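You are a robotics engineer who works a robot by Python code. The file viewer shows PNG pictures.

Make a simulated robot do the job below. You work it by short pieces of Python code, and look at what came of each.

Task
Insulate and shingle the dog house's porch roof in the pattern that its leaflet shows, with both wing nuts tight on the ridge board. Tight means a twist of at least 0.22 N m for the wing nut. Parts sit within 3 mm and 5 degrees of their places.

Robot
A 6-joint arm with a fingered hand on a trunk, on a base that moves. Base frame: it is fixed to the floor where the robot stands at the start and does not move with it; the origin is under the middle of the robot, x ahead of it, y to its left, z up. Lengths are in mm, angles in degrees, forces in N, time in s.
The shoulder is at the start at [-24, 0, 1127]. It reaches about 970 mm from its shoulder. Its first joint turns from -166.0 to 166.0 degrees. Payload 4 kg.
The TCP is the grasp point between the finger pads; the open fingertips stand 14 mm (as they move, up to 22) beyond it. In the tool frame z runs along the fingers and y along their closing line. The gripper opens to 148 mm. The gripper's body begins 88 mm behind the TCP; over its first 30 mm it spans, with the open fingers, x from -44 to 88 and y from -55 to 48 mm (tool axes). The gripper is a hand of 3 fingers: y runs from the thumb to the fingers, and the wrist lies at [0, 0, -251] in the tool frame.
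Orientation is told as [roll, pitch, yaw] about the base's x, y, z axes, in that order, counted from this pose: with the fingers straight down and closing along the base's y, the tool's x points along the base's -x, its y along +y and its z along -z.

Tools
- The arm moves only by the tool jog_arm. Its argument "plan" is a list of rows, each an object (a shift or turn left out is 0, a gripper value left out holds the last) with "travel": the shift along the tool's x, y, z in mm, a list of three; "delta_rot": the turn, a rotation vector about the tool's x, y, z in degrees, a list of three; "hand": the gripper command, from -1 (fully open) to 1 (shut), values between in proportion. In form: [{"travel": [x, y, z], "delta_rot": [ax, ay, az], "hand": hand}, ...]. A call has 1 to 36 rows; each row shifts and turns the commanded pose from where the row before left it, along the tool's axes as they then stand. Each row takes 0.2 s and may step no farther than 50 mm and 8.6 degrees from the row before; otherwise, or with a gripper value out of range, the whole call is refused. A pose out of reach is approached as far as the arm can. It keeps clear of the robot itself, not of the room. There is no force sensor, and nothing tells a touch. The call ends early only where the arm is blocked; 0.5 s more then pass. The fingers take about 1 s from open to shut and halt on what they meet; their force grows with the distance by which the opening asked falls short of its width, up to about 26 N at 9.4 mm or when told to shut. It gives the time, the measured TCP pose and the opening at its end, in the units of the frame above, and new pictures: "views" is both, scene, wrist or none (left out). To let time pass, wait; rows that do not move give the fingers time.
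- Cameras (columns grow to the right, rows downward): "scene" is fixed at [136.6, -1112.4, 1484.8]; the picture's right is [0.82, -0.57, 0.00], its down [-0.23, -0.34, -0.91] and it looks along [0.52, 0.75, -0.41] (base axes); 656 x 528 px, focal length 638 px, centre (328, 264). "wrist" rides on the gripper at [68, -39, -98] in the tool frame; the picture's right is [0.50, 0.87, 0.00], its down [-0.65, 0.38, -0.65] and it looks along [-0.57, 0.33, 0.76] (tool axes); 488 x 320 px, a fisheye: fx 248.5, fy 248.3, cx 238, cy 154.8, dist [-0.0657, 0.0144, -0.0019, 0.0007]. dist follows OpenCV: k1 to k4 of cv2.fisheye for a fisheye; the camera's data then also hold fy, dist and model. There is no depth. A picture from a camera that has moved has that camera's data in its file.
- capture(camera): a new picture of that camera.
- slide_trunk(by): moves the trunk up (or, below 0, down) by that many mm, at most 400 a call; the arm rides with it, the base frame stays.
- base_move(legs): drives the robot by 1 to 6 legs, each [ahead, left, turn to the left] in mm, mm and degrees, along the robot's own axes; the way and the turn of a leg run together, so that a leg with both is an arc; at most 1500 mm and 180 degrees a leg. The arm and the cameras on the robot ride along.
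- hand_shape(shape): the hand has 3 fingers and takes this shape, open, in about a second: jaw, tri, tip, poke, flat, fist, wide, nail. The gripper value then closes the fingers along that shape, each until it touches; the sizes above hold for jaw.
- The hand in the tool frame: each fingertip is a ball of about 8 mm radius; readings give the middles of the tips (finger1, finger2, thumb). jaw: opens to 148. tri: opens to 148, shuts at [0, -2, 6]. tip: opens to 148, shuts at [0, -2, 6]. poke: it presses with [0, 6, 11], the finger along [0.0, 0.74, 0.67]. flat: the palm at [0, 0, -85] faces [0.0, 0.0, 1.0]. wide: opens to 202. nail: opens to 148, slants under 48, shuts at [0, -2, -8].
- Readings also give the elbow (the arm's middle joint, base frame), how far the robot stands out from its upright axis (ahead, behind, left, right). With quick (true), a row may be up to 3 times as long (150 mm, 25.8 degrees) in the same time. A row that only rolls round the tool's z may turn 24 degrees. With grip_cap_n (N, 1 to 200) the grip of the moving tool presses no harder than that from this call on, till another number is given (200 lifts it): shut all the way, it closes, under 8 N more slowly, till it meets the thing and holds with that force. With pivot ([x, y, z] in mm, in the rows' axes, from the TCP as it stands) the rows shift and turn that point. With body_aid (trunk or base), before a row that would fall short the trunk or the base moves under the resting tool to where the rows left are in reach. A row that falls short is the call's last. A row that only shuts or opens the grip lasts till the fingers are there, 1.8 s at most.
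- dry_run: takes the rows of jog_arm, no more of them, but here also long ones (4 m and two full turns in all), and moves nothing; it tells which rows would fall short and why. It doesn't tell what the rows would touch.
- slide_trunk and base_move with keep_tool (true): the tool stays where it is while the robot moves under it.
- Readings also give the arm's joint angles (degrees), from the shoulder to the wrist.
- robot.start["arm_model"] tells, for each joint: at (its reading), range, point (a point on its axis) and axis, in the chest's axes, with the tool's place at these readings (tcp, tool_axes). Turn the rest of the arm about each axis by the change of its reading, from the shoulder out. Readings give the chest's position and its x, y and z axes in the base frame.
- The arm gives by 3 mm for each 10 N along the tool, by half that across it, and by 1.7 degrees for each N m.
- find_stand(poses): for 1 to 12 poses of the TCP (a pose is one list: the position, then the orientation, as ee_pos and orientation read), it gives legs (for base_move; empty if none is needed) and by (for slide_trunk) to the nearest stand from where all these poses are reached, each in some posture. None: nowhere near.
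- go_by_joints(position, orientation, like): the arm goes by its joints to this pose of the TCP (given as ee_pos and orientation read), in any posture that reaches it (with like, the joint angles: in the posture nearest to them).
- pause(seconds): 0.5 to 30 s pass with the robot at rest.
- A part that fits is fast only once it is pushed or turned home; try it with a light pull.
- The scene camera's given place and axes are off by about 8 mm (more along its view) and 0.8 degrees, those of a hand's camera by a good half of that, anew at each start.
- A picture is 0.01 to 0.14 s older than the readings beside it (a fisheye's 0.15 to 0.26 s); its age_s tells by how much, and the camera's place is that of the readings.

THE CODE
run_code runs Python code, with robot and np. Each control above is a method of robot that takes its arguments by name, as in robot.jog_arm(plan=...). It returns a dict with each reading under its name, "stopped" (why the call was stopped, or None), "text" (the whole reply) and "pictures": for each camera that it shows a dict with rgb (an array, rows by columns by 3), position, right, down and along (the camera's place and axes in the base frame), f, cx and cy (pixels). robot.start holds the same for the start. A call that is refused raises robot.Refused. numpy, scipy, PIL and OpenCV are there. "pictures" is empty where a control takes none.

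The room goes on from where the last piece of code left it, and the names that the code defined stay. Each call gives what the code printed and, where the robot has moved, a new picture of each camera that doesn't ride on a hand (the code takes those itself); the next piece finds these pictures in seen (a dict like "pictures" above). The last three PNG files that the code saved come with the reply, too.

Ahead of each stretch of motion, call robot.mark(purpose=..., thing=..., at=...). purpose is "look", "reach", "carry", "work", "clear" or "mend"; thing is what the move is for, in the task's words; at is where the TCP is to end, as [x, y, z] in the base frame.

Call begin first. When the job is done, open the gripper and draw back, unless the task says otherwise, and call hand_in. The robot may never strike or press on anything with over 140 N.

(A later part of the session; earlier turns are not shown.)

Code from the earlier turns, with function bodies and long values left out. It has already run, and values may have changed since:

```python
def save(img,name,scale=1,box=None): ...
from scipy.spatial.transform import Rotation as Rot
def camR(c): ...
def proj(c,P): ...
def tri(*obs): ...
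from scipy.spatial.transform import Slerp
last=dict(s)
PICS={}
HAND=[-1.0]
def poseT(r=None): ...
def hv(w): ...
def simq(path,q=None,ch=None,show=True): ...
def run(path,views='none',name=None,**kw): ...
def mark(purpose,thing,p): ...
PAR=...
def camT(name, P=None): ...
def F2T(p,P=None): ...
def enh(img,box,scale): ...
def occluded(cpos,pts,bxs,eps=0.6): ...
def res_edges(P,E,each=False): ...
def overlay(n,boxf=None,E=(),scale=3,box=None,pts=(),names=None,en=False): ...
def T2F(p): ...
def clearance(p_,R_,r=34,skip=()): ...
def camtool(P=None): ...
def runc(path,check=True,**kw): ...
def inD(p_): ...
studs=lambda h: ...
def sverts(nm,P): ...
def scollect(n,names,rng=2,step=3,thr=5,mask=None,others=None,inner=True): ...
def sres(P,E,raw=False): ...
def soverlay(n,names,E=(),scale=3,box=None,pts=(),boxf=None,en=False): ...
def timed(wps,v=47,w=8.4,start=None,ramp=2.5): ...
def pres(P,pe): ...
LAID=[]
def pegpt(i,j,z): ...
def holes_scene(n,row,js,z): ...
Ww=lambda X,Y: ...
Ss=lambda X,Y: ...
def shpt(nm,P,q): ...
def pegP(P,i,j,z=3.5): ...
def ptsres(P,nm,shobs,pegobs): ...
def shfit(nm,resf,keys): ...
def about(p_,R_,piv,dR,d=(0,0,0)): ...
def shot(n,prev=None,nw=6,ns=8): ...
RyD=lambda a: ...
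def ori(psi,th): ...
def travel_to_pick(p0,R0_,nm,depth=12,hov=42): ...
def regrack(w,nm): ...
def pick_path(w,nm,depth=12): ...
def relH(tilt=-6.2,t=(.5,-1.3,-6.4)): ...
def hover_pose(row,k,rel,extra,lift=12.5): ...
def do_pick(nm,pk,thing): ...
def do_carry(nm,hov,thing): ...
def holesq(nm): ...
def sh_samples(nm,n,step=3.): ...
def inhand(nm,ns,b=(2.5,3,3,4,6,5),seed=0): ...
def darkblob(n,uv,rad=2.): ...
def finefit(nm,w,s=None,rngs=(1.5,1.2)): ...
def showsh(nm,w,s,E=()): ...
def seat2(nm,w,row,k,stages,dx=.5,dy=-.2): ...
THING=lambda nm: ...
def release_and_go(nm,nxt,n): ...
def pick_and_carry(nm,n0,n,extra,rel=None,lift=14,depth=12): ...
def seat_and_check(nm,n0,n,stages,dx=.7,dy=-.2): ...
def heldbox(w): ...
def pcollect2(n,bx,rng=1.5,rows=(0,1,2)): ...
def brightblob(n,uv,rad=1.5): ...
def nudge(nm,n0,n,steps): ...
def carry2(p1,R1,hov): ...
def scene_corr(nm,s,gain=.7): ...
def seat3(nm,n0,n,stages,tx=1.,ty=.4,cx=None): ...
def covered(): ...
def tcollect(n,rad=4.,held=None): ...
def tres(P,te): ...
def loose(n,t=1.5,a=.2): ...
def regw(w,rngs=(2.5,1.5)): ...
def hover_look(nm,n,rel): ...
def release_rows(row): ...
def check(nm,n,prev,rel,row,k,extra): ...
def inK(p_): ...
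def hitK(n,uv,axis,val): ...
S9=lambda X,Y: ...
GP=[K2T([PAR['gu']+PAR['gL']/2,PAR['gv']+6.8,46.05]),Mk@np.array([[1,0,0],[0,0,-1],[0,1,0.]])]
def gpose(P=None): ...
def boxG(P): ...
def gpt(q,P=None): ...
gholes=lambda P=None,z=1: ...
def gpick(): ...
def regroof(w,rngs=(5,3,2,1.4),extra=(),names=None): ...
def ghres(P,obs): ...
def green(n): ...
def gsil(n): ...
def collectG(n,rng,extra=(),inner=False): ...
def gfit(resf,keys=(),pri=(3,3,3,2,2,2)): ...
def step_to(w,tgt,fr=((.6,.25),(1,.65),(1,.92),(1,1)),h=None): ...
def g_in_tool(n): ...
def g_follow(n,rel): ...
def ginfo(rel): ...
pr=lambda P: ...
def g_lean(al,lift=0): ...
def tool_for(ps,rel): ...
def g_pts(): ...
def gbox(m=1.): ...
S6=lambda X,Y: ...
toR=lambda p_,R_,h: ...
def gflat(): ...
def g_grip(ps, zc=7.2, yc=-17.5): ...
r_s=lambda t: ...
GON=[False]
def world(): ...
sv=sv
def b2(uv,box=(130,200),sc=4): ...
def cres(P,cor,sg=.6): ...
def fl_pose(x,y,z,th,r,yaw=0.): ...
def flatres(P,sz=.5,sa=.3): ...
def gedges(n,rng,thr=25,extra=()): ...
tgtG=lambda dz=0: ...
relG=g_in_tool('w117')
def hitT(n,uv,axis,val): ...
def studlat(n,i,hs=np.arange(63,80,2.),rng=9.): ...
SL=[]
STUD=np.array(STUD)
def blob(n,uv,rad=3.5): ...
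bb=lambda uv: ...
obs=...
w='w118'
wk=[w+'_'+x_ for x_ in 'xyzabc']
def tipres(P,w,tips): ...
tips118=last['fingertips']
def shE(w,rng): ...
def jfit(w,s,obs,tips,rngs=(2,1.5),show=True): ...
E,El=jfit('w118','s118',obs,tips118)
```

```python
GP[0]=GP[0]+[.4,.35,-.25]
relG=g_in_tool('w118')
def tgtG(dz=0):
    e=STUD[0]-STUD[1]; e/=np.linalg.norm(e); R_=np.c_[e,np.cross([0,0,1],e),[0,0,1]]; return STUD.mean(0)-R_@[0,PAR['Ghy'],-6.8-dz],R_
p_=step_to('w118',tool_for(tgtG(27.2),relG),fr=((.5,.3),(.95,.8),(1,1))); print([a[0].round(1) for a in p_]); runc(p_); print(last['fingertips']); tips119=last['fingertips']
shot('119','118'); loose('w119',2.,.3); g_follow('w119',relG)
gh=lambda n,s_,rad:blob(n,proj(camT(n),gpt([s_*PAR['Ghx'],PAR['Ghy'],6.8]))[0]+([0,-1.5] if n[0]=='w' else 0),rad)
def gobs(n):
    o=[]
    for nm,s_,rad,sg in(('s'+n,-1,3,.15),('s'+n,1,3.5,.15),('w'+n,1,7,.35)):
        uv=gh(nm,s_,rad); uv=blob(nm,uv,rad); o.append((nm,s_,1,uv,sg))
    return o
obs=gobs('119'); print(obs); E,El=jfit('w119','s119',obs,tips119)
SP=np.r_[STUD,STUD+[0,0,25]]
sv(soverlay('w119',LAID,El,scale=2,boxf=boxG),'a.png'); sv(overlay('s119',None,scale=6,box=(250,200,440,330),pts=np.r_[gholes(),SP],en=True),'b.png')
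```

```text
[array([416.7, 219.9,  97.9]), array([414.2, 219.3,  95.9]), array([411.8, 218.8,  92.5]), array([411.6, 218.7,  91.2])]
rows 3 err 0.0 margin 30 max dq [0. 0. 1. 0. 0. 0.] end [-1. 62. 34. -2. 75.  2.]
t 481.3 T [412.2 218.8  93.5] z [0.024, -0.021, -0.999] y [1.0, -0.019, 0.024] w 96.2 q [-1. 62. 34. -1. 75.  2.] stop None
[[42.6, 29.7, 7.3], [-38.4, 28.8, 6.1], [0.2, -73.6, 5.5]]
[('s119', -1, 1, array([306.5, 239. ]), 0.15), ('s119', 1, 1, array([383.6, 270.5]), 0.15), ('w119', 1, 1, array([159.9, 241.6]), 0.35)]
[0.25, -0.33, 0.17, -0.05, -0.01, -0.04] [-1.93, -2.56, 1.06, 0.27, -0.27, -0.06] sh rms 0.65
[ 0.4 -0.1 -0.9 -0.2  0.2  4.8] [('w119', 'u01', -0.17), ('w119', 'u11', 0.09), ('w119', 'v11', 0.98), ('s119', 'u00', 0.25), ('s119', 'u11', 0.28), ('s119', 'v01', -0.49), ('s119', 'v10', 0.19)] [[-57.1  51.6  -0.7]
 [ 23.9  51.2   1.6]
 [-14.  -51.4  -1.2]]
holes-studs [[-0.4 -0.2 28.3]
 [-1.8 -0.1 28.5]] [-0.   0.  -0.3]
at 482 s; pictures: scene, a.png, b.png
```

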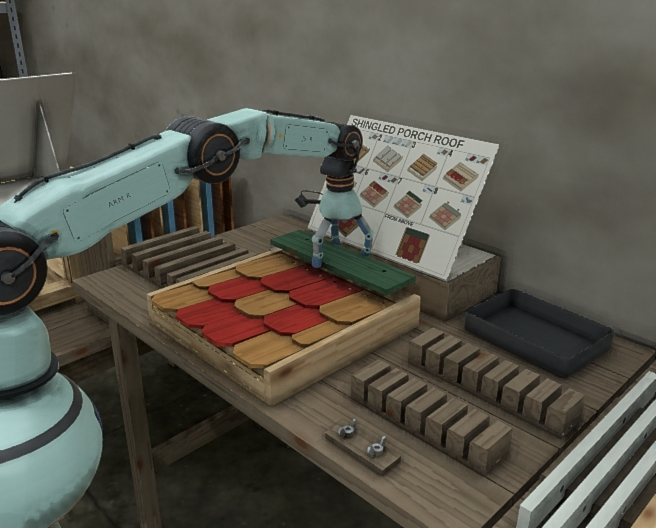

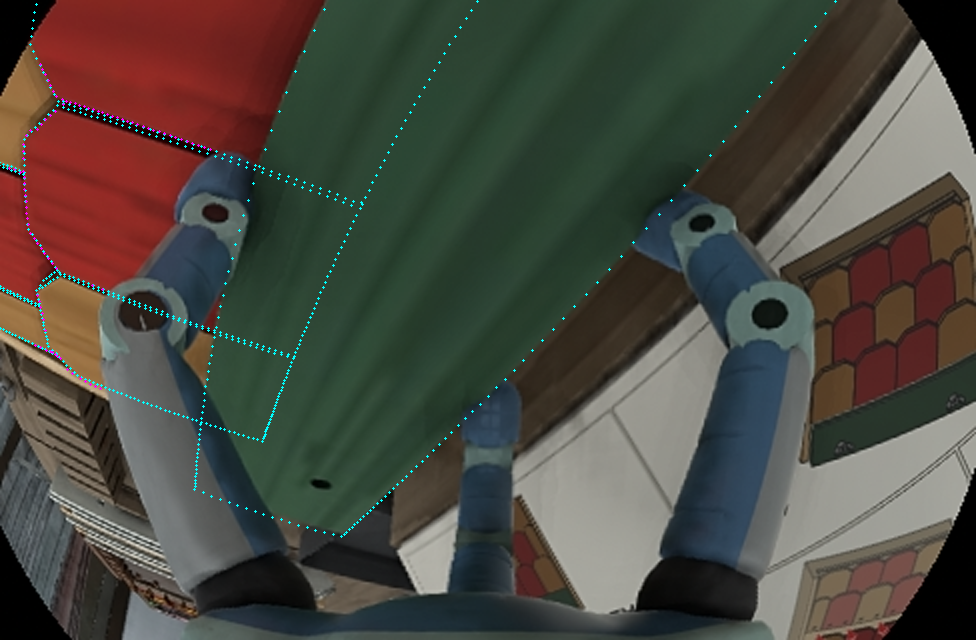

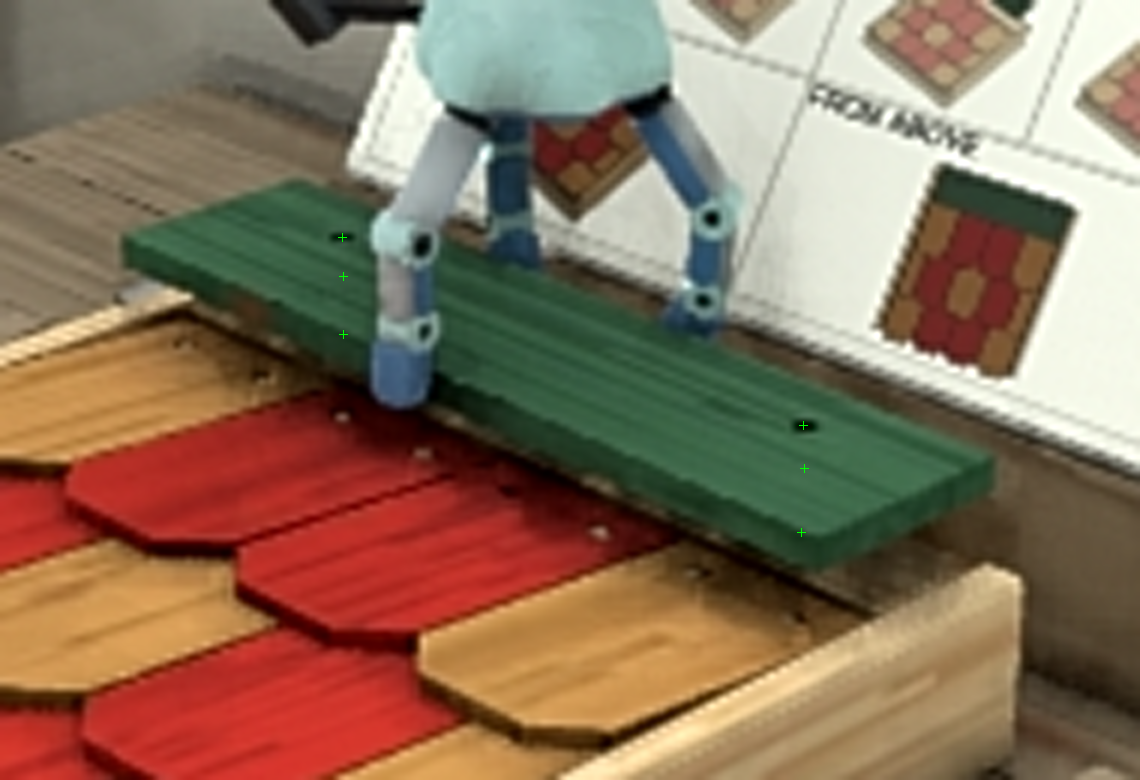

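```python
GP[0]=GP[0]+[.3,.25,-.2]
relG=g_in_tool('w119')
p_=step_to('w119',tool_for(tgtG(19),relG),fr=((1,.1),(1,.35),(1,.7),(1,1))); print([a[0].round(1) for a in p_]); runc(p_); print(last['fingertips']); tips120=last['fingertips']
shot('120','119'); loose('w120',2.,.3); g_follow('w120',relG)
obs=gobs('120'); print(obs); E,El=jfit('w120','s120',obs,tips120)
r2=g_in_tool('w120'); print('in-hand change',(r2[0]-relG[0]).round(1),np.degrees(Rot.from_matrix(r2[1]@relG[1].T).as_rotvec()).round(1))
sv(soverlay('w120',LAID,El,scale=2,boxf=boxG),'a.png'); sv(overlay('s120',None,scale=6,box=(250,200,440,330),pts=np.r_[SP],en=True),'b.png')
```

```text
[array([412.1, 218.8,  93.4]), array([412.8, 218.7,  92.5]), array([412.8, 218.7,  90.2]), array([412.8, 218.7,  87. ]), array([412.8, 218.7,  84.2])]
rows 4 err 0.0 margin 32 max dq [0. 0. 0. 0. 0. 0.] end [-1. 63. 34. -1. 74.  2.]
t 483.1 T [413.3 219.4  89.4] z [0.015, -0.021, -1.0] y [1.0, -0.014, 0.016] w 96.8 q [-1. 64. 31. -1. 77.  2.] stop None
[[42.6, 29.7, 7.3], [-40.2, 27.9, 6.3], [0.6, -75.2, 4.7]]
[('s120', -1, 1, array([306.6, 239.1]), 0.15), ('s120', 1, 1, array([383.6, 270.5]), 0.15), ('w120', 1, 1, array([157.9, 243.7]), 0.35)]
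[0.48, -0.41, 0.31, 0.18, -0.05, -0.08] [-2.2, -2.75, 2.56, 0.47, -0.84, -0.23] sh rms 0.68
[ 0.7  0.1 -1.1 -0.2  0.1  7.4] [('w120', 'u01', -0.22), ('w120', 'u11', 0.15), ('s120', 'u00', 0.22), ('s120', 'u11', 0.26), ('s120', 'v01', -0.36), ('s120', 'v10', 0.16)] [[-58.3  52.1  -3.3]
 [ 24.5  51.2  -1.7]
 [-15.1 -52.4  -2.1]]
holes-studs [[-1.3 -1.7 28.9]
 [-3.5 -1.6 29.6]] [-0.2 -0.9 -0.5]
in-hand change [-1.2 -1.  -2.6] [-0.7 -0.4  0.2]
at 484 s; pictures: scene, a.png, b.png
```

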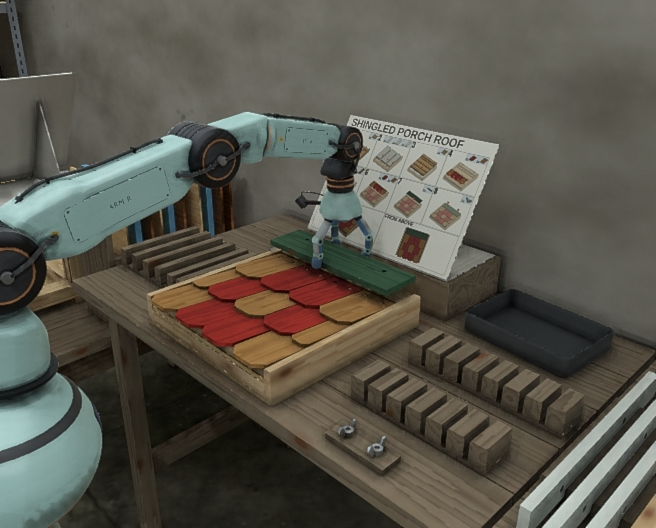

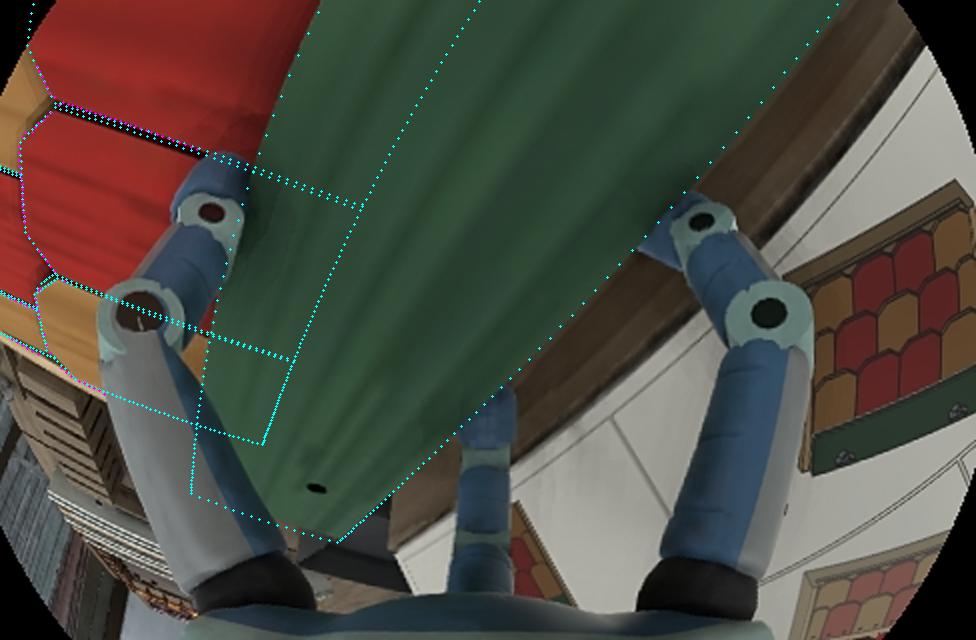

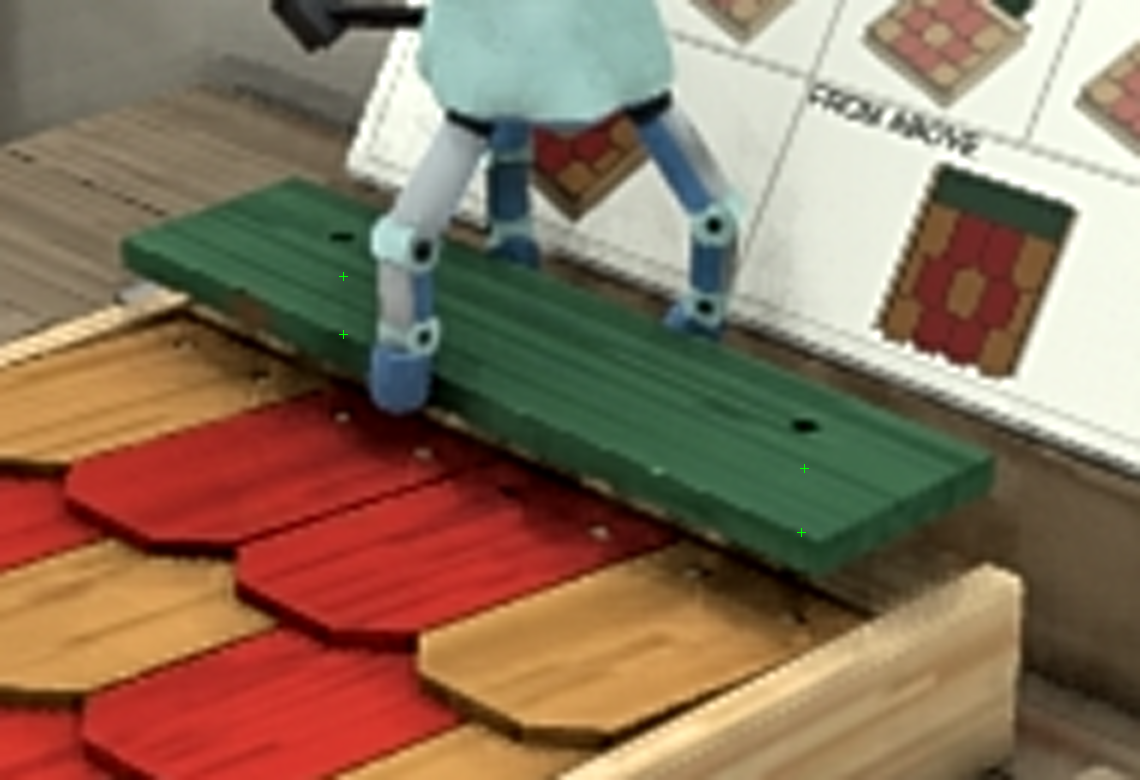

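```python
def rel_path(ds,rots=None,h=None):
    pa,Ra=poseT(); h=HAND[0] if h is None else h
    return [(pa,Ra,HAND[0])]+[(pa+np.array(d,float),(Rot.from_rotvec(np.radians(rots[i])).as_matrix() if rots is not None else np.eye(3))@Ra,h) for i,d in enumerate(ds)]
mark('work','ridge board',tool_for(tgtG(0),relG)[0])
run(rel_path([(-.3,-.3,3),(-.9,-.9,5.3),(-1.6,-1.5,5.5),(-2.3,-2.1,5.3),(-2.9,-2.7,4.8)])); print(last['fingertips']); tips121=last['fingertips']
shot('121','120'); loose('w121',2.,.3)
obs=gobs('121'); print(obs)
sv(overlay('w121',None,scale=2),'a.png'); sv(overlay('s121',None,scale=6,box=(250,200,440,330),pts=np.r_[SP],en=True),'b.png')
```

```text
t 484.9 T [409.3 217.2  87. ] z [0.015, -0.019, -1.0] y [1.0, -0.012, 0.016] w 97.8 q [-1. 62. 35. -1. 75.  2.] stop None
[[44.4, 28.6, 7.0], [-40.2, 27.9, 6.3], [0.6, -75.2, 4.7]]
[('s121', -1, 1, array([306.4, 240.7]), 0.15), ('s121', 1, 1, array([383.5, 273.5]), 0.15), ('w121', 1, 1, array([158.4, 241.6]), 0.35)]
at 485 s; pictures: scene, a.png, b.png
```

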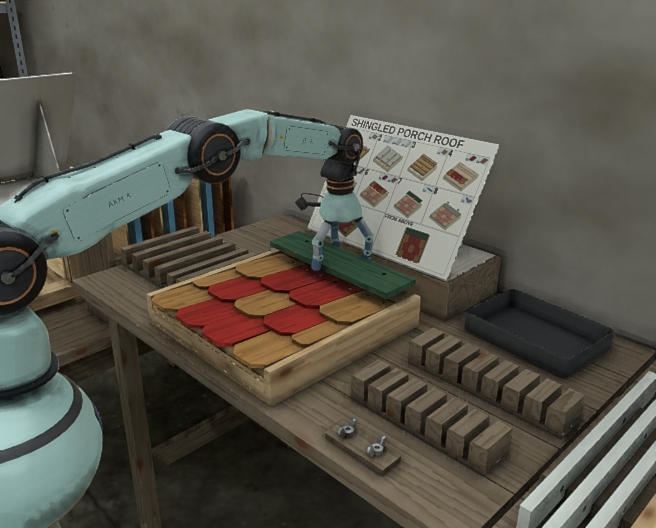

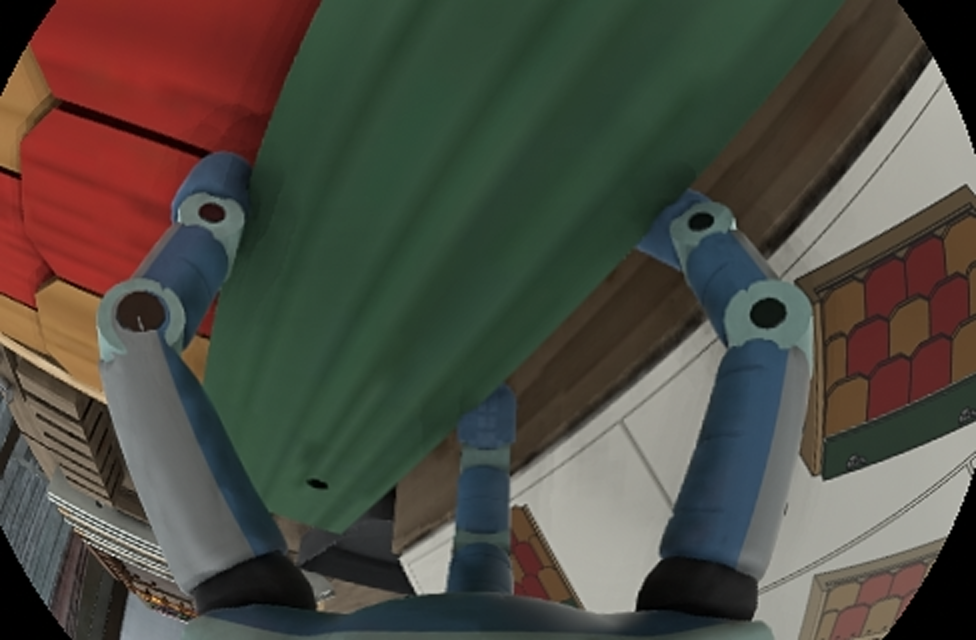

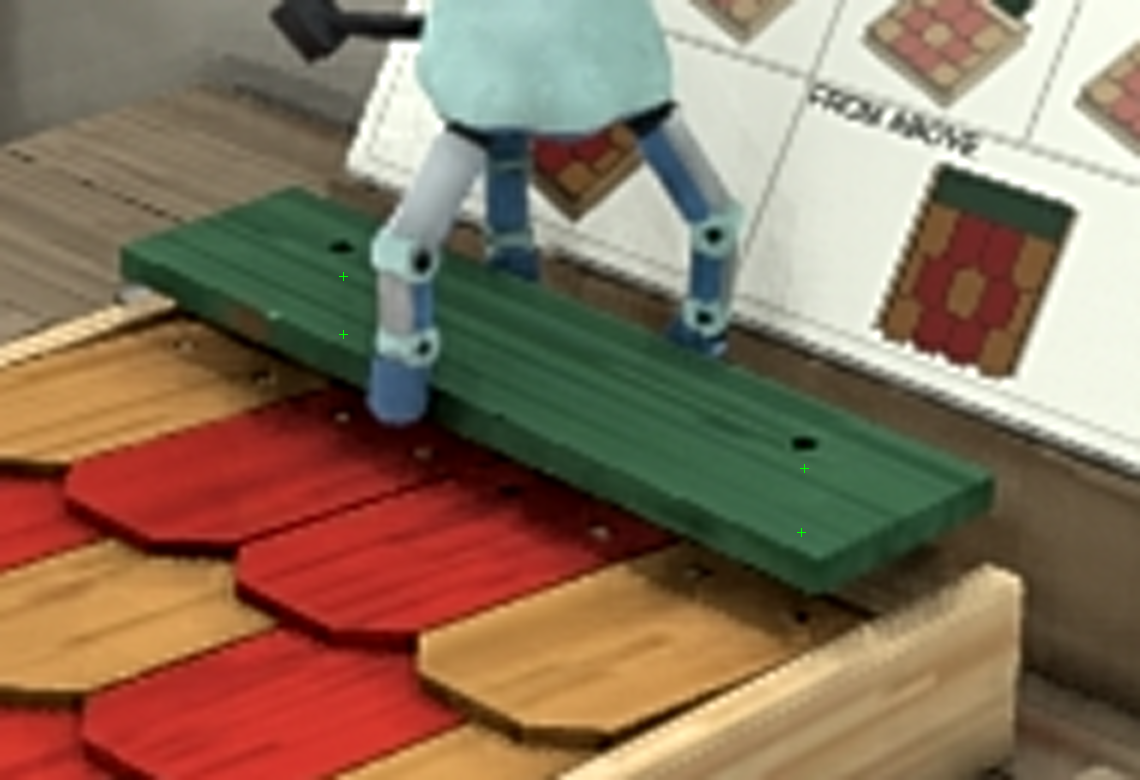

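```python
run(rel_path([(0,0,-1.5),(0,0,-5.5),(0,0,-10),(0,0,-13)],rots=[(-.1,0,0),(-.3,0.1,0),(-.45,0.2,0),(-.5,0.3,0)])); print(last['fingertips']); tips122=last['fingertips']
shot('122','121'); loose('w122',2.,.3)
sv(overlay('w122',None,scale=2),'a.png'); sv(overlay('s122',None,scale=6,box=(250,200,440,330),pts=np.r_[SP],en=True),'b.png')
```

```text
t 486.5 T [410.1 216.5  73.4] z [0.01, -0.026, -1.0] y [1.0, -0.012, 0.01] w 97.9 q [-1. 63. 34. -2. 74.  2.] stop None
[[44.4, 28.6, 7.0], [-40.2, 27.9, 6.3], [0.6, -75.2, 4.7]]
at 487 s; pictures: scene, a.png, b.png
```

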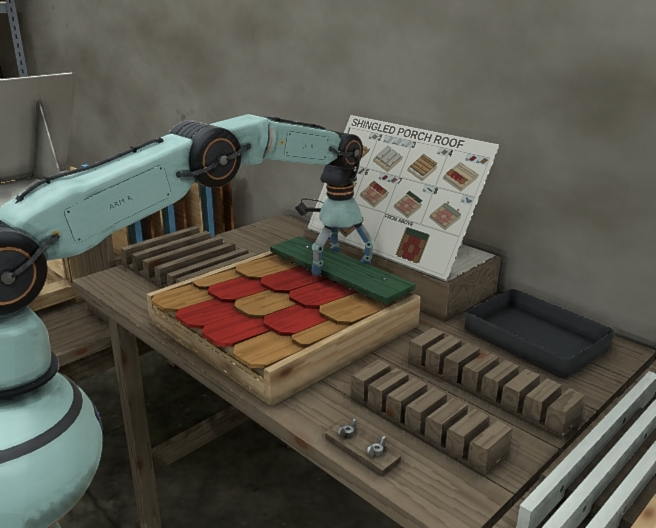

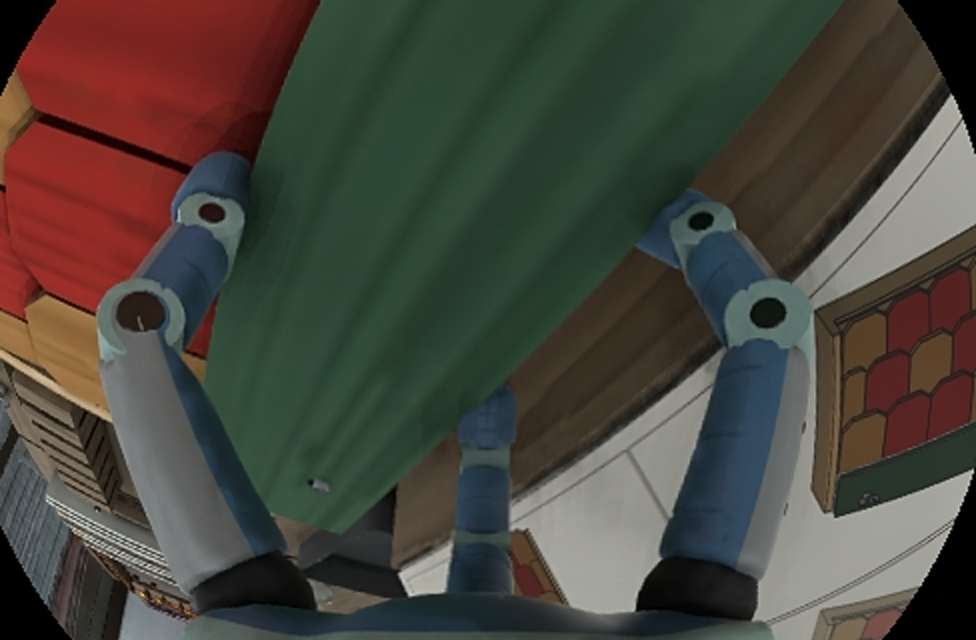

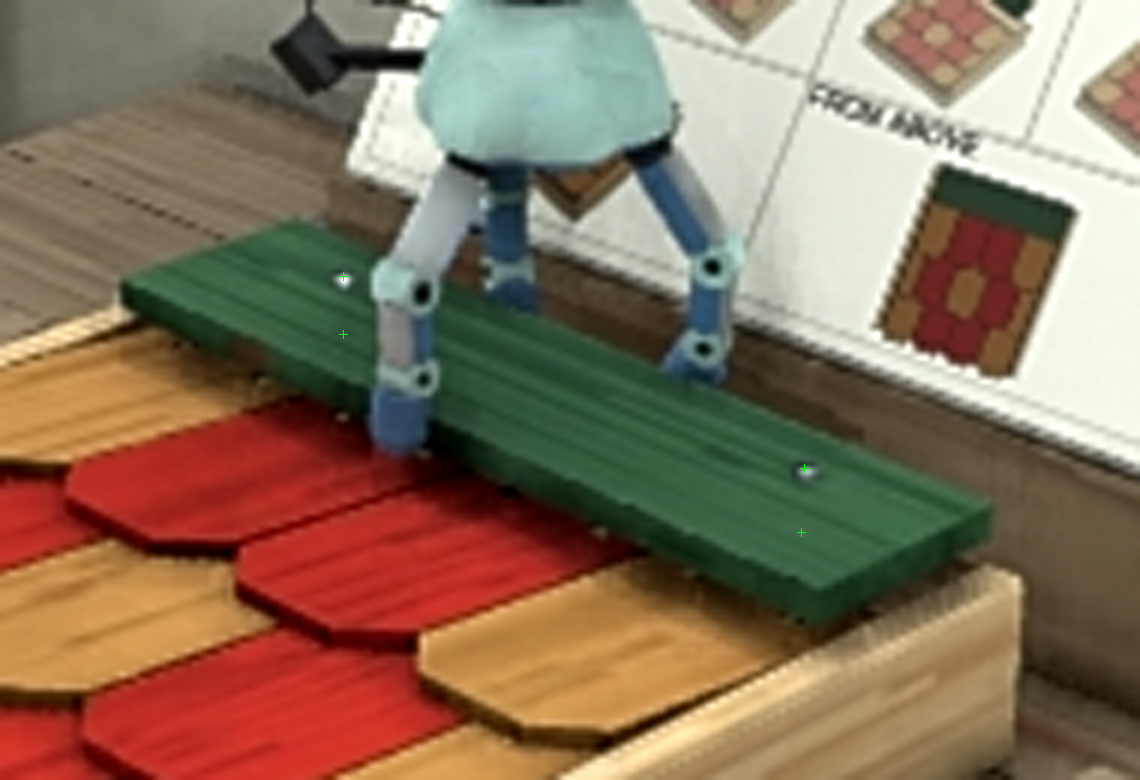

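```python
run(rel_path([(0,.5,-1.5),(0,1.1,-4.5),(0,1.3,-7.3),(0,1.3,-9)])); print(last['fingertips'])
shot('123','122'); loose('w123',2.,.3)
GP[0],GP[1]=tgtG(0)
sv(overlay('w123',None,scale=2),'a.png'); sv(overlay('s123',boxG,scale=6,box=(250,200,440,330),pts=np.r_[SP],en=True),'b.png')
```

```text
t 488.3 T [410.3 217.4  65.2] z [0.01, -0.026, -1.0] y [1.0, -0.012, 0.01] w 97.9 q [-1. 64. 35. -2. 73.  2.] stop None
[[44.4, 28.6, 7.0], [-40.2, 27.9, 6.3], [0.6, -75.2, 4.7]]
at 489 s; pictures: scene, a.png, b.png
```

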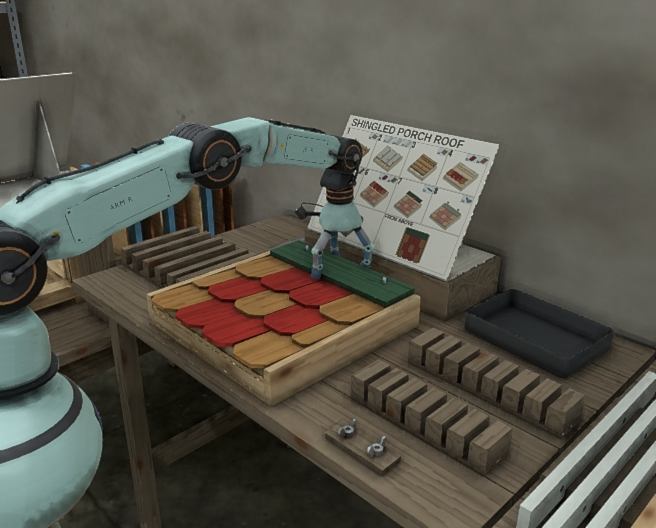

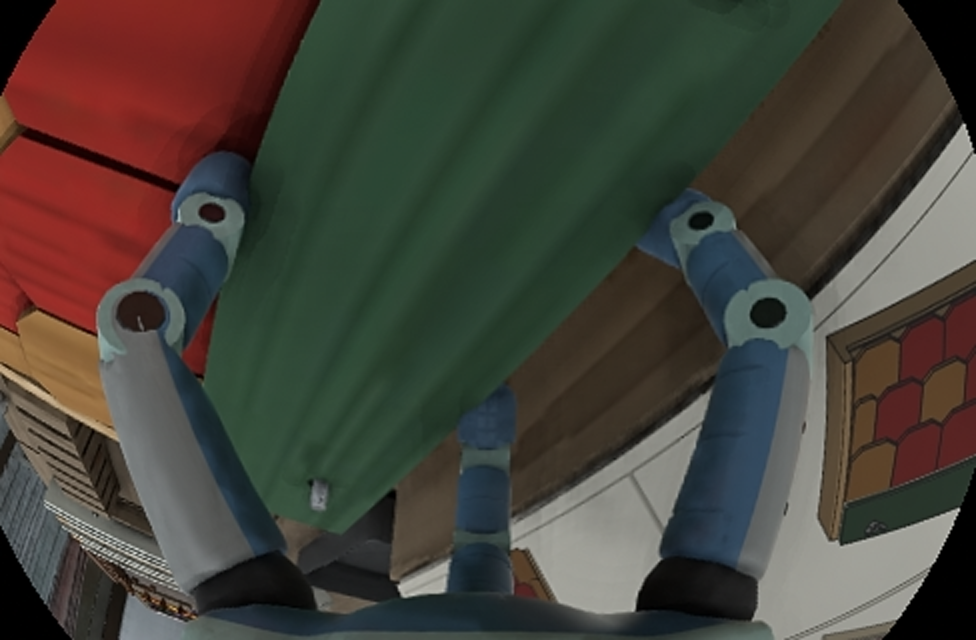

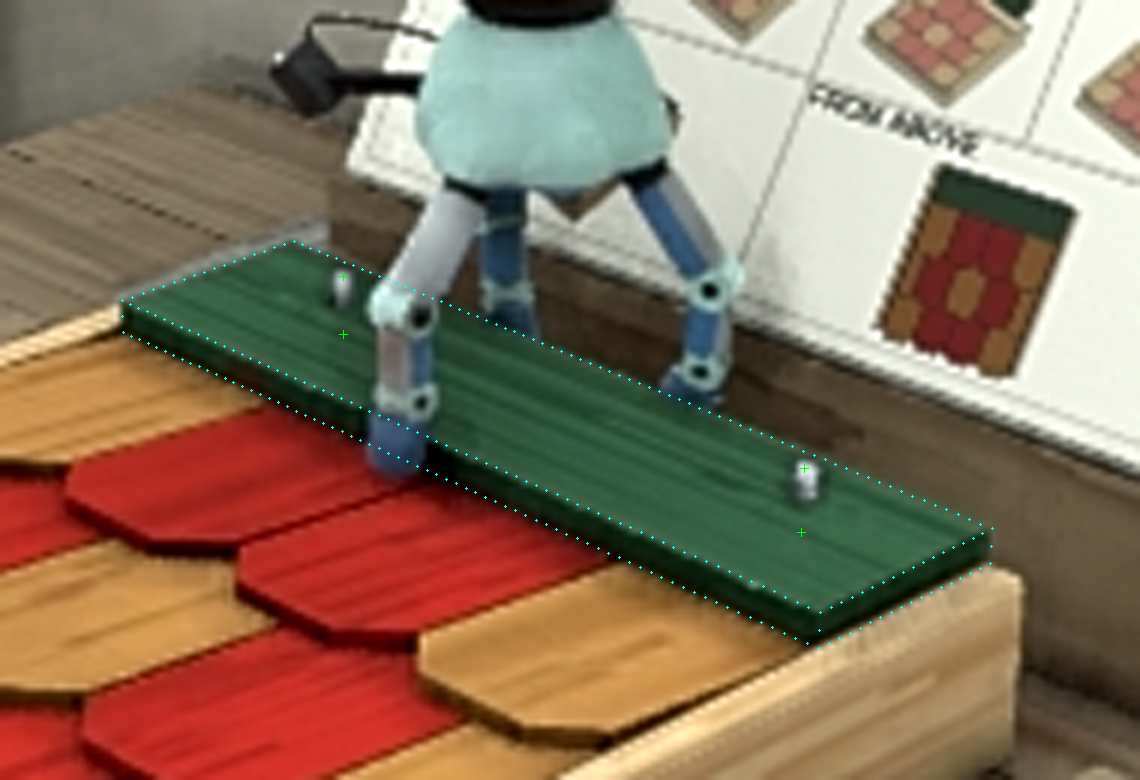

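```python
NUT0=[hitT('s123',uv,2,35) for uv in((346,431),(376,449))]; print(NUT0)
c_l=[]
for n in PICS:
    if n[0]=='w' and n[1:].isdigit():
        c=camT(n); m=np.mean(NUT0,0); d=m-c['position']; uv=proj(c,np.array(NUT0))
        if (uv>8).all() and (uv[:,0]<480).all() and (uv[:,1]<312).all() and d@c['along']>0.3*np.linalg.norm(d): c_l.append((round(np.linalg.norm(d)),n,round(np.degrees(np.arctan2(d[1],d[0]))),round(np.degrees(np.arcsin(-d[2]/np.linalg.norm(d)))),uv.round().astype(int).tolist()))
for a in sorted(c_l)[:30]: print(a)
save(PICS['s123']['rgb'],'a.png',10,(315,405,410,480))
```

```text
[array([  21.2, -168.2,   35. ]), array([  22.8, -226. ,   35. ])]
(361, 'w10', -71, -3, [[142, 254], [136, 264]])
(363, 'w9', -70, 0, [[121, 241], [118, 252]])
(371, 'w8', -73, 2, [[114, 228], [112, 238]])
(456, 'w1', -75, 43, [[41, 28], [20, 30]])
(485, 'w15', -77, 1, [[114, 260], [112, 265]])
(702, 'w0', -21, 38, [[115, 168], [97, 163]])
(764, 'w5', -88, 7, [[467, 272], [469, 271]])
(765, 'w6', -88, 8, [[463, 275], [465, 273]])
(766, 'w4', -87, 7, [[465, 258], [467, 258]])
(774, 'w3', -83, 8, [[461, 254], [464, 254]])
(774, 'w7', -88, 12, [[448, 285], [452, 283]])
(810, 'w13', -88, 8, [[468, 292], [470, 290]])
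(811, 'w12', -86, 8, [[465, 285], [468, 284]])
(819, 'w14', -88, 12, [[454, 301], [457, 300]])
at 489 s; pictures: a.png
```

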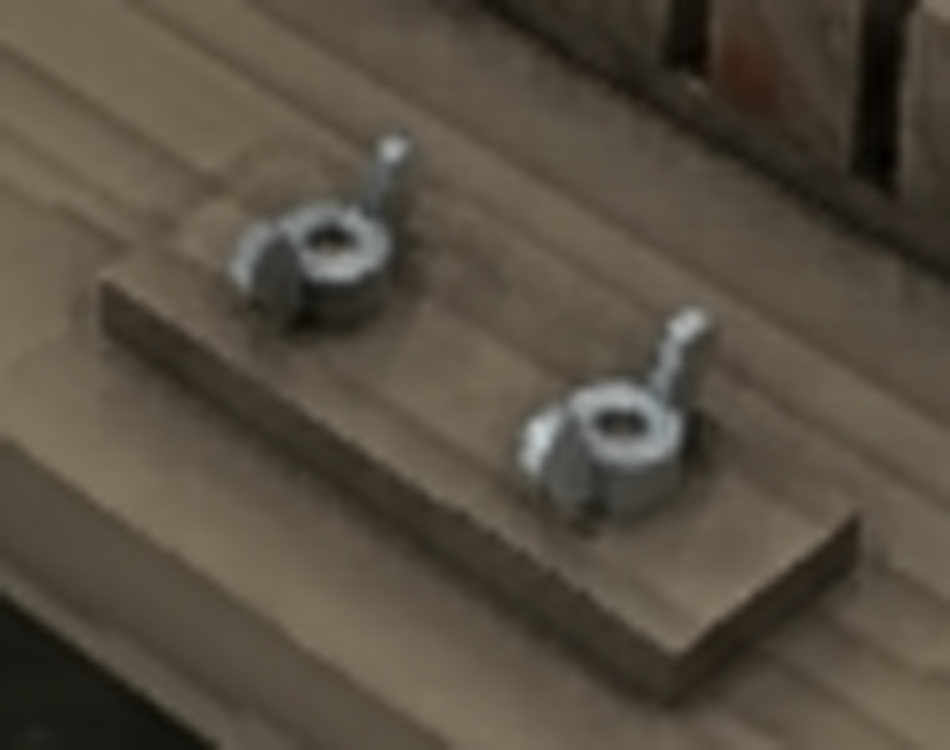

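```python
tiles=[]
for n,cx_,cy_ in[('w10',139,259),('w9',120,246),('w8',113,233),('w1',32,32),('w0',106,165),('w15',113,262)]:
    im=enh(PICS[n]['rgb'],(cx_-25,cy_-25,cx_+25,cy_+25),8); tiles.append(im)
sv(np.vstack([np.hstack(tiles[:3]),np.hstack(tiles[3:])]),'a.png')
sv(np.hstack([enh(PICS['w118']['rgb'],(380,70,488,230),5),enh(PICS['w118']['rgb'],(380,160,488,320),5)]),'b.png')
for uv in[(100,280),(675,655),(858,515),(105,330),(675,700),(858,565)]:
    uv_=b2(uv,(315,405),10); print(uv,[hitT('s123',uv_,2,h_).round(1) for h_ in(0,10)])
print(world()['table'][1:],F2T([0,0,0]))
```

```text
(100, 280) [array([  26.4, -117.7,    0. ]), array([  17.6, -126.4,   10. ])]
(675, 655) [array([  26.6, -236.1,    0. ]), array([  17.9, -242.9,   10. ])]
(858, 515) [array([  68.9, -236.1,    0. ]), array([  59.5, -243. ,   10. ])]
(105, 330) [array([  18.5, -126.7,    0. ]), array([   9.9, -135.3,   10. ])]
(675, 700) [array([  19.6, -242. ,    0. ]), array([  11. , -248.8,   10. ])]
(858, 565) [array([  60.4, -243. ,    0. ]), array([  51.2, -249.7,   10. ])]
((-22, -385, -50), (680, 735, -9)) [24.3  9.7 -6.6]
at 489 s; pictures: a.png, b.png
```

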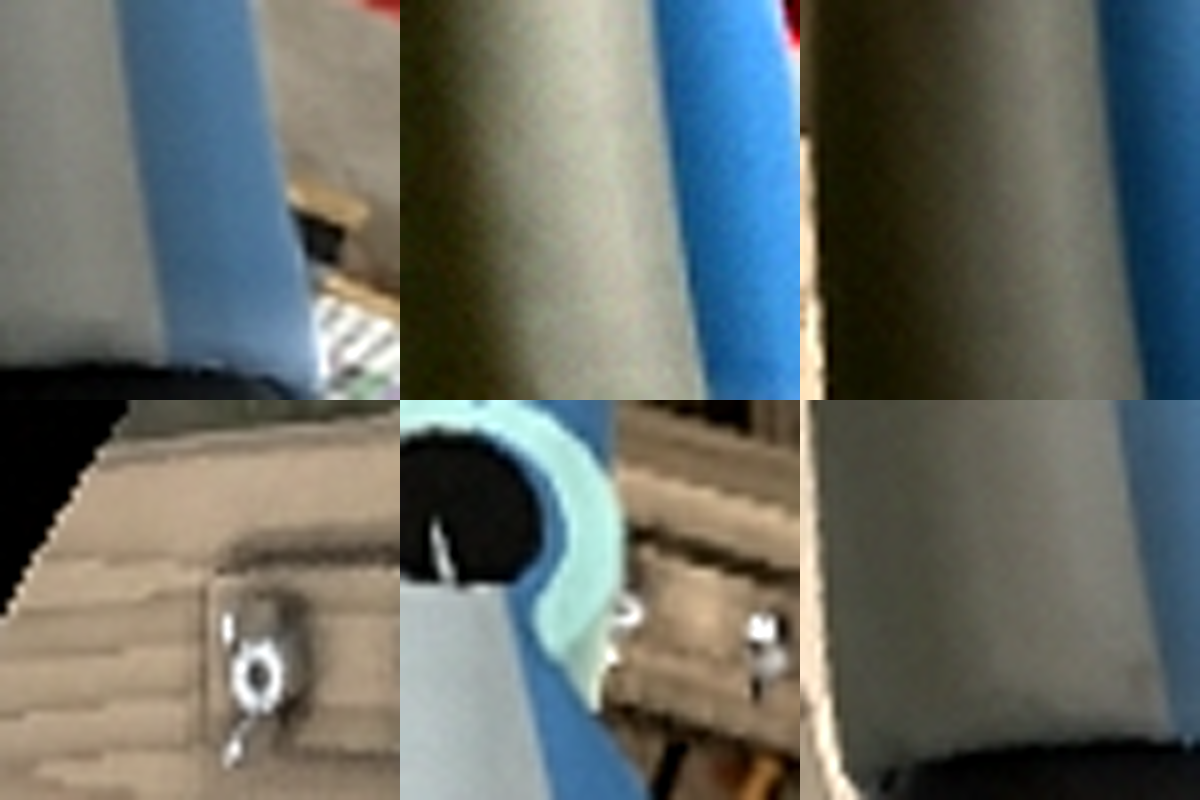

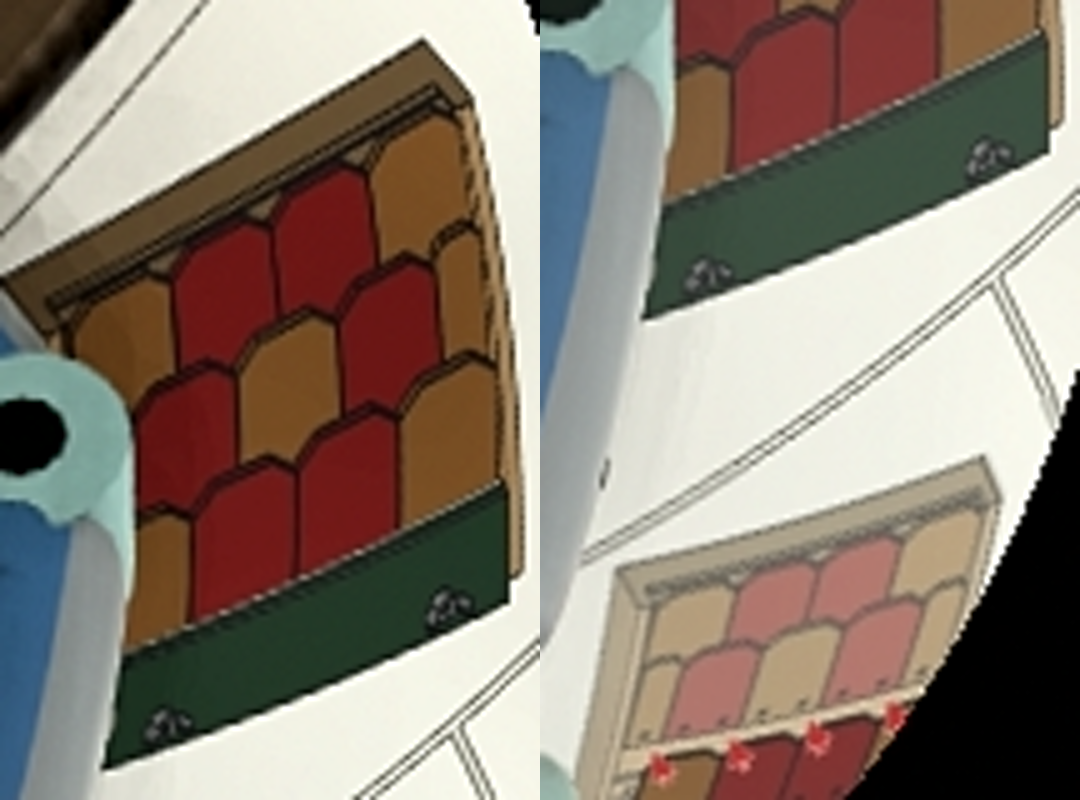

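```python
sb=lambda uv:b2(uv,(315,405),10)
def triT(*obs):
    return tri(*[(camT(n),*uv) for n,uv in obs])
w1=lambda uv:b2((uv[0],uv[1]-400),(7,7),8); w0=lambda uv:b2((uv[0]-400,uv[1]-400),(81,140),8)
print('hubA',triT(('s123',sb((328,241))),('w1',w1((258,676)))))
print('wingA front',triT(('s123',sb((250,250))),('w1',w1((228,626)))),'wingA back',triT(('s123',sb((394,150))),('w1',w1((234,750)))))
print('holder corner',triT(('s123',sb((100,280))),('w1',w1((215,575)))))
for h_ in(6,8,10): print(h_,hitT('s123',sb((328,241)),2,h_).round(1),hitT('s123',sb((620,424)),2,h_).round(1))
c=camT('s123'); print(c['position'], np.linalg.norm(c['position']-[45,-150,8])/638,np.linalg.norm(c['position']-[45,-205,8])/638)
ims=[PICS[n]['rgb'].astype(float) for n in PICS if n[0]=='s' and n[1:].isdigit() and 100<=int(n[1:])<=123]; av=np.mean(ims,0).astype(np.uint8)
sv(np.hstack([enh(av,(333,412,363,442),18),enh(av,(362,430,392,460),18)]),'a.png')
```

```text
hubA (array([  35., -166.,   37.]), [7.9, 7.9])
wingA front (array([  19.7, -166. ,   45.2]), [9.5, 9.5]) wingA back (array([  48.4, -166. ,   46.2]), [7.2, 7.2])
holder corner (array([   1.2, -159.4,   51.3]), [15.5, 15.5])
6 [  53.3 -141.6    6. ] [  53.4 -202.1    6. ]
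8 [  51.5 -143.3    8. ] [  51.6 -203.6    8. ]
10 [  49.6 -144.9   10. ] [  49.7 -205.1   10. ]
[-546.9 -686.4  657.1] 1.6132933584135964 1.5700887225294966
at 489 s; pictures: a.png
```

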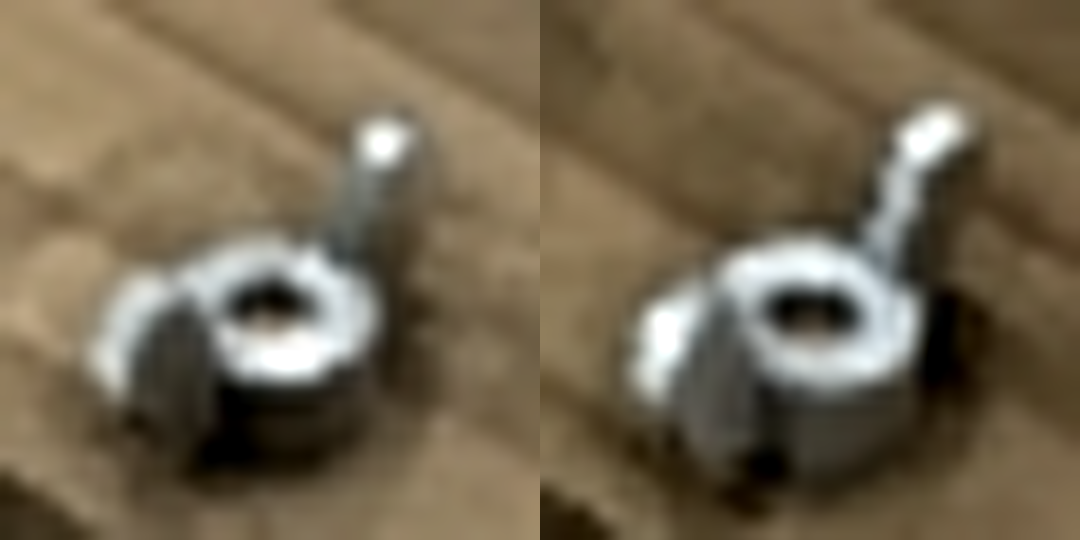

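```python
print('hubB',triT(('s123',sb((620,424))),('w1',w1((258,676)))))
GON[0]=True; GP[0],GP[1]=tgtG(0)
pa,Ra=poseT()
NA=np.array([53.3,-141.6,-5.6]); NB=np.array([53.4,-202.1,-5.6])
op=[(pa,Ra,1),(pa+[0,0,.3],Ra,hv(128)),(pa+[0,0,.8],Ra,hv(140)),(pa+[0,0,1.2],Ra,hv(142)),(pa+[0,0,1.5],Ra,hv(142))]
hovN=(NA+[1,1.5,50],ori(-90,90),hv(46))
sl=Slerp([0,1],Rot.from_matrix([Ra,hovN[1]]))
HAND[0]=hv(142)
wps=[(pa+[-2,0,32],Ra,hv(142)),(np.array([370,180,126]),sl(.12).as_matrix(),hv(125)),(np.array([230,30,128]),sl(.52).as_matrix(),hv(80)),(np.array([95,-105,100]),sl(.92).as_matrix(),hv(50)),hovN]
toN=timed(wps,v=47,start=op[-1][:2]); HAND[0]=1
for p_,R_,h in toN: print(p_.round(),round(h,2),clearance(p_,R_,8+37*(1-h),skip=('leaf',)))
Q,e=simq(toN)
```

```text
hubB (array([  53.7, -202.1,    6. ]), [0.2, 0.2])
[410. 217.  66.] -0.92 (0.3, 'B1', 40)
[410. 217.  74.] -0.92 (5.1, 'G', 40)
[405. 215. 104.] -0.88 (24.6, 'G', 12)
[377. 187. 125.] -0.73 (44.7, 'G', 12)
[346. 156. 127.] -0.58 (46.9, 'G', 12)
[315. 122. 127.] -0.45 (50.0, 'G', 26)
[284.  88. 128.] -0.32 (50.4, 'G', 26)
[253.  55. 128.] -0.18 (55.5, 'F1', 40)
[222.  22. 128.] -0.06 (55.8, 'F1', 12)
[191. -11. 126.] 0.03 (56.1, 'B3', 12)
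[159. -43. 120.] 0.12 (55.3, 'sideR', 12)
[128. -73. 112.] 0.22 (65.9, 'srack0', 26)
[ 100. -100.  102.] 0.31 (55.7, 'srack0', 26)
[  73. -124.   77.] 0.35 (44.0, 'srack0', 26)
[  58. -137.   51.] 0.37 (42.8, 'srack0', 23)
[  54. -140.   44.] 0.38 (43.0, 'srack0', 22)
rows 15 err 0.2 margin 30 max dq [ 5.  9. 15.  1.  6. 14.] end [  45.   35.  105.    9.   36. -142.]
at 489 s; pictures: none, as the robot has not moved
```

```python
op=[(pa,Ra,1),(pa+[0,0,.3],Ra,-1),(pa+[0,0,.8],Ra,-1),(pa+[0,0,1.2],Ra,-1),(pa+[0,0,1.5],Ra,-1)]
mark('clear','ridge board',pa+[0,0,32]); r=run(op); print(r['fingertips'])
assert r['fingertips'][2][1]<-79 and r['fingertips'][0][1]>36
wps[0]=(wps[0][0],wps[0][1],-1)
toN=timed(wps,v=47,start=op[-1][:2])
mark('reach','wing nut',NA+[0,0,15]); runc(toN); shot('124','123'); loose('w124',2.,.3)
sv(overlay('w124',None,scale=2,pts=[NA+[0,0,11.4],NB+[0,0,11.4]]),'a.png'); sv(overlay('s124',boxG,scale=6,box=(250,200,440,330),en=True),'b.png')
```

```text
t 490.7 T [408.8 216.2  65.9] z [0.007, -0.026, -1.0] y [1.0, -0.012, 0.007] w 147.4 q [-1. 64. 34. -2. 74.  2.] stop None
[[71.4, 41.9, 6.6], [-71.7, 41.2, 5.7], [-0.6, -82.1, 5.8]]
rows 15 err 0.2 margin 30 max dq [ 5.  9. 15.  1.  6. 14.] end [  45.   35.  105.    9.   36. -142.]
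t 494.2 T [  54.1 -139.6   43.2] z [-0.002, -0.002, -1.0] y [0.002, 1.0, -0.002] w 46.5 q [  45.   35.  105.    9.   36. -142.] stop None
at 495 s; pictures: scene, a.png, b.png
```

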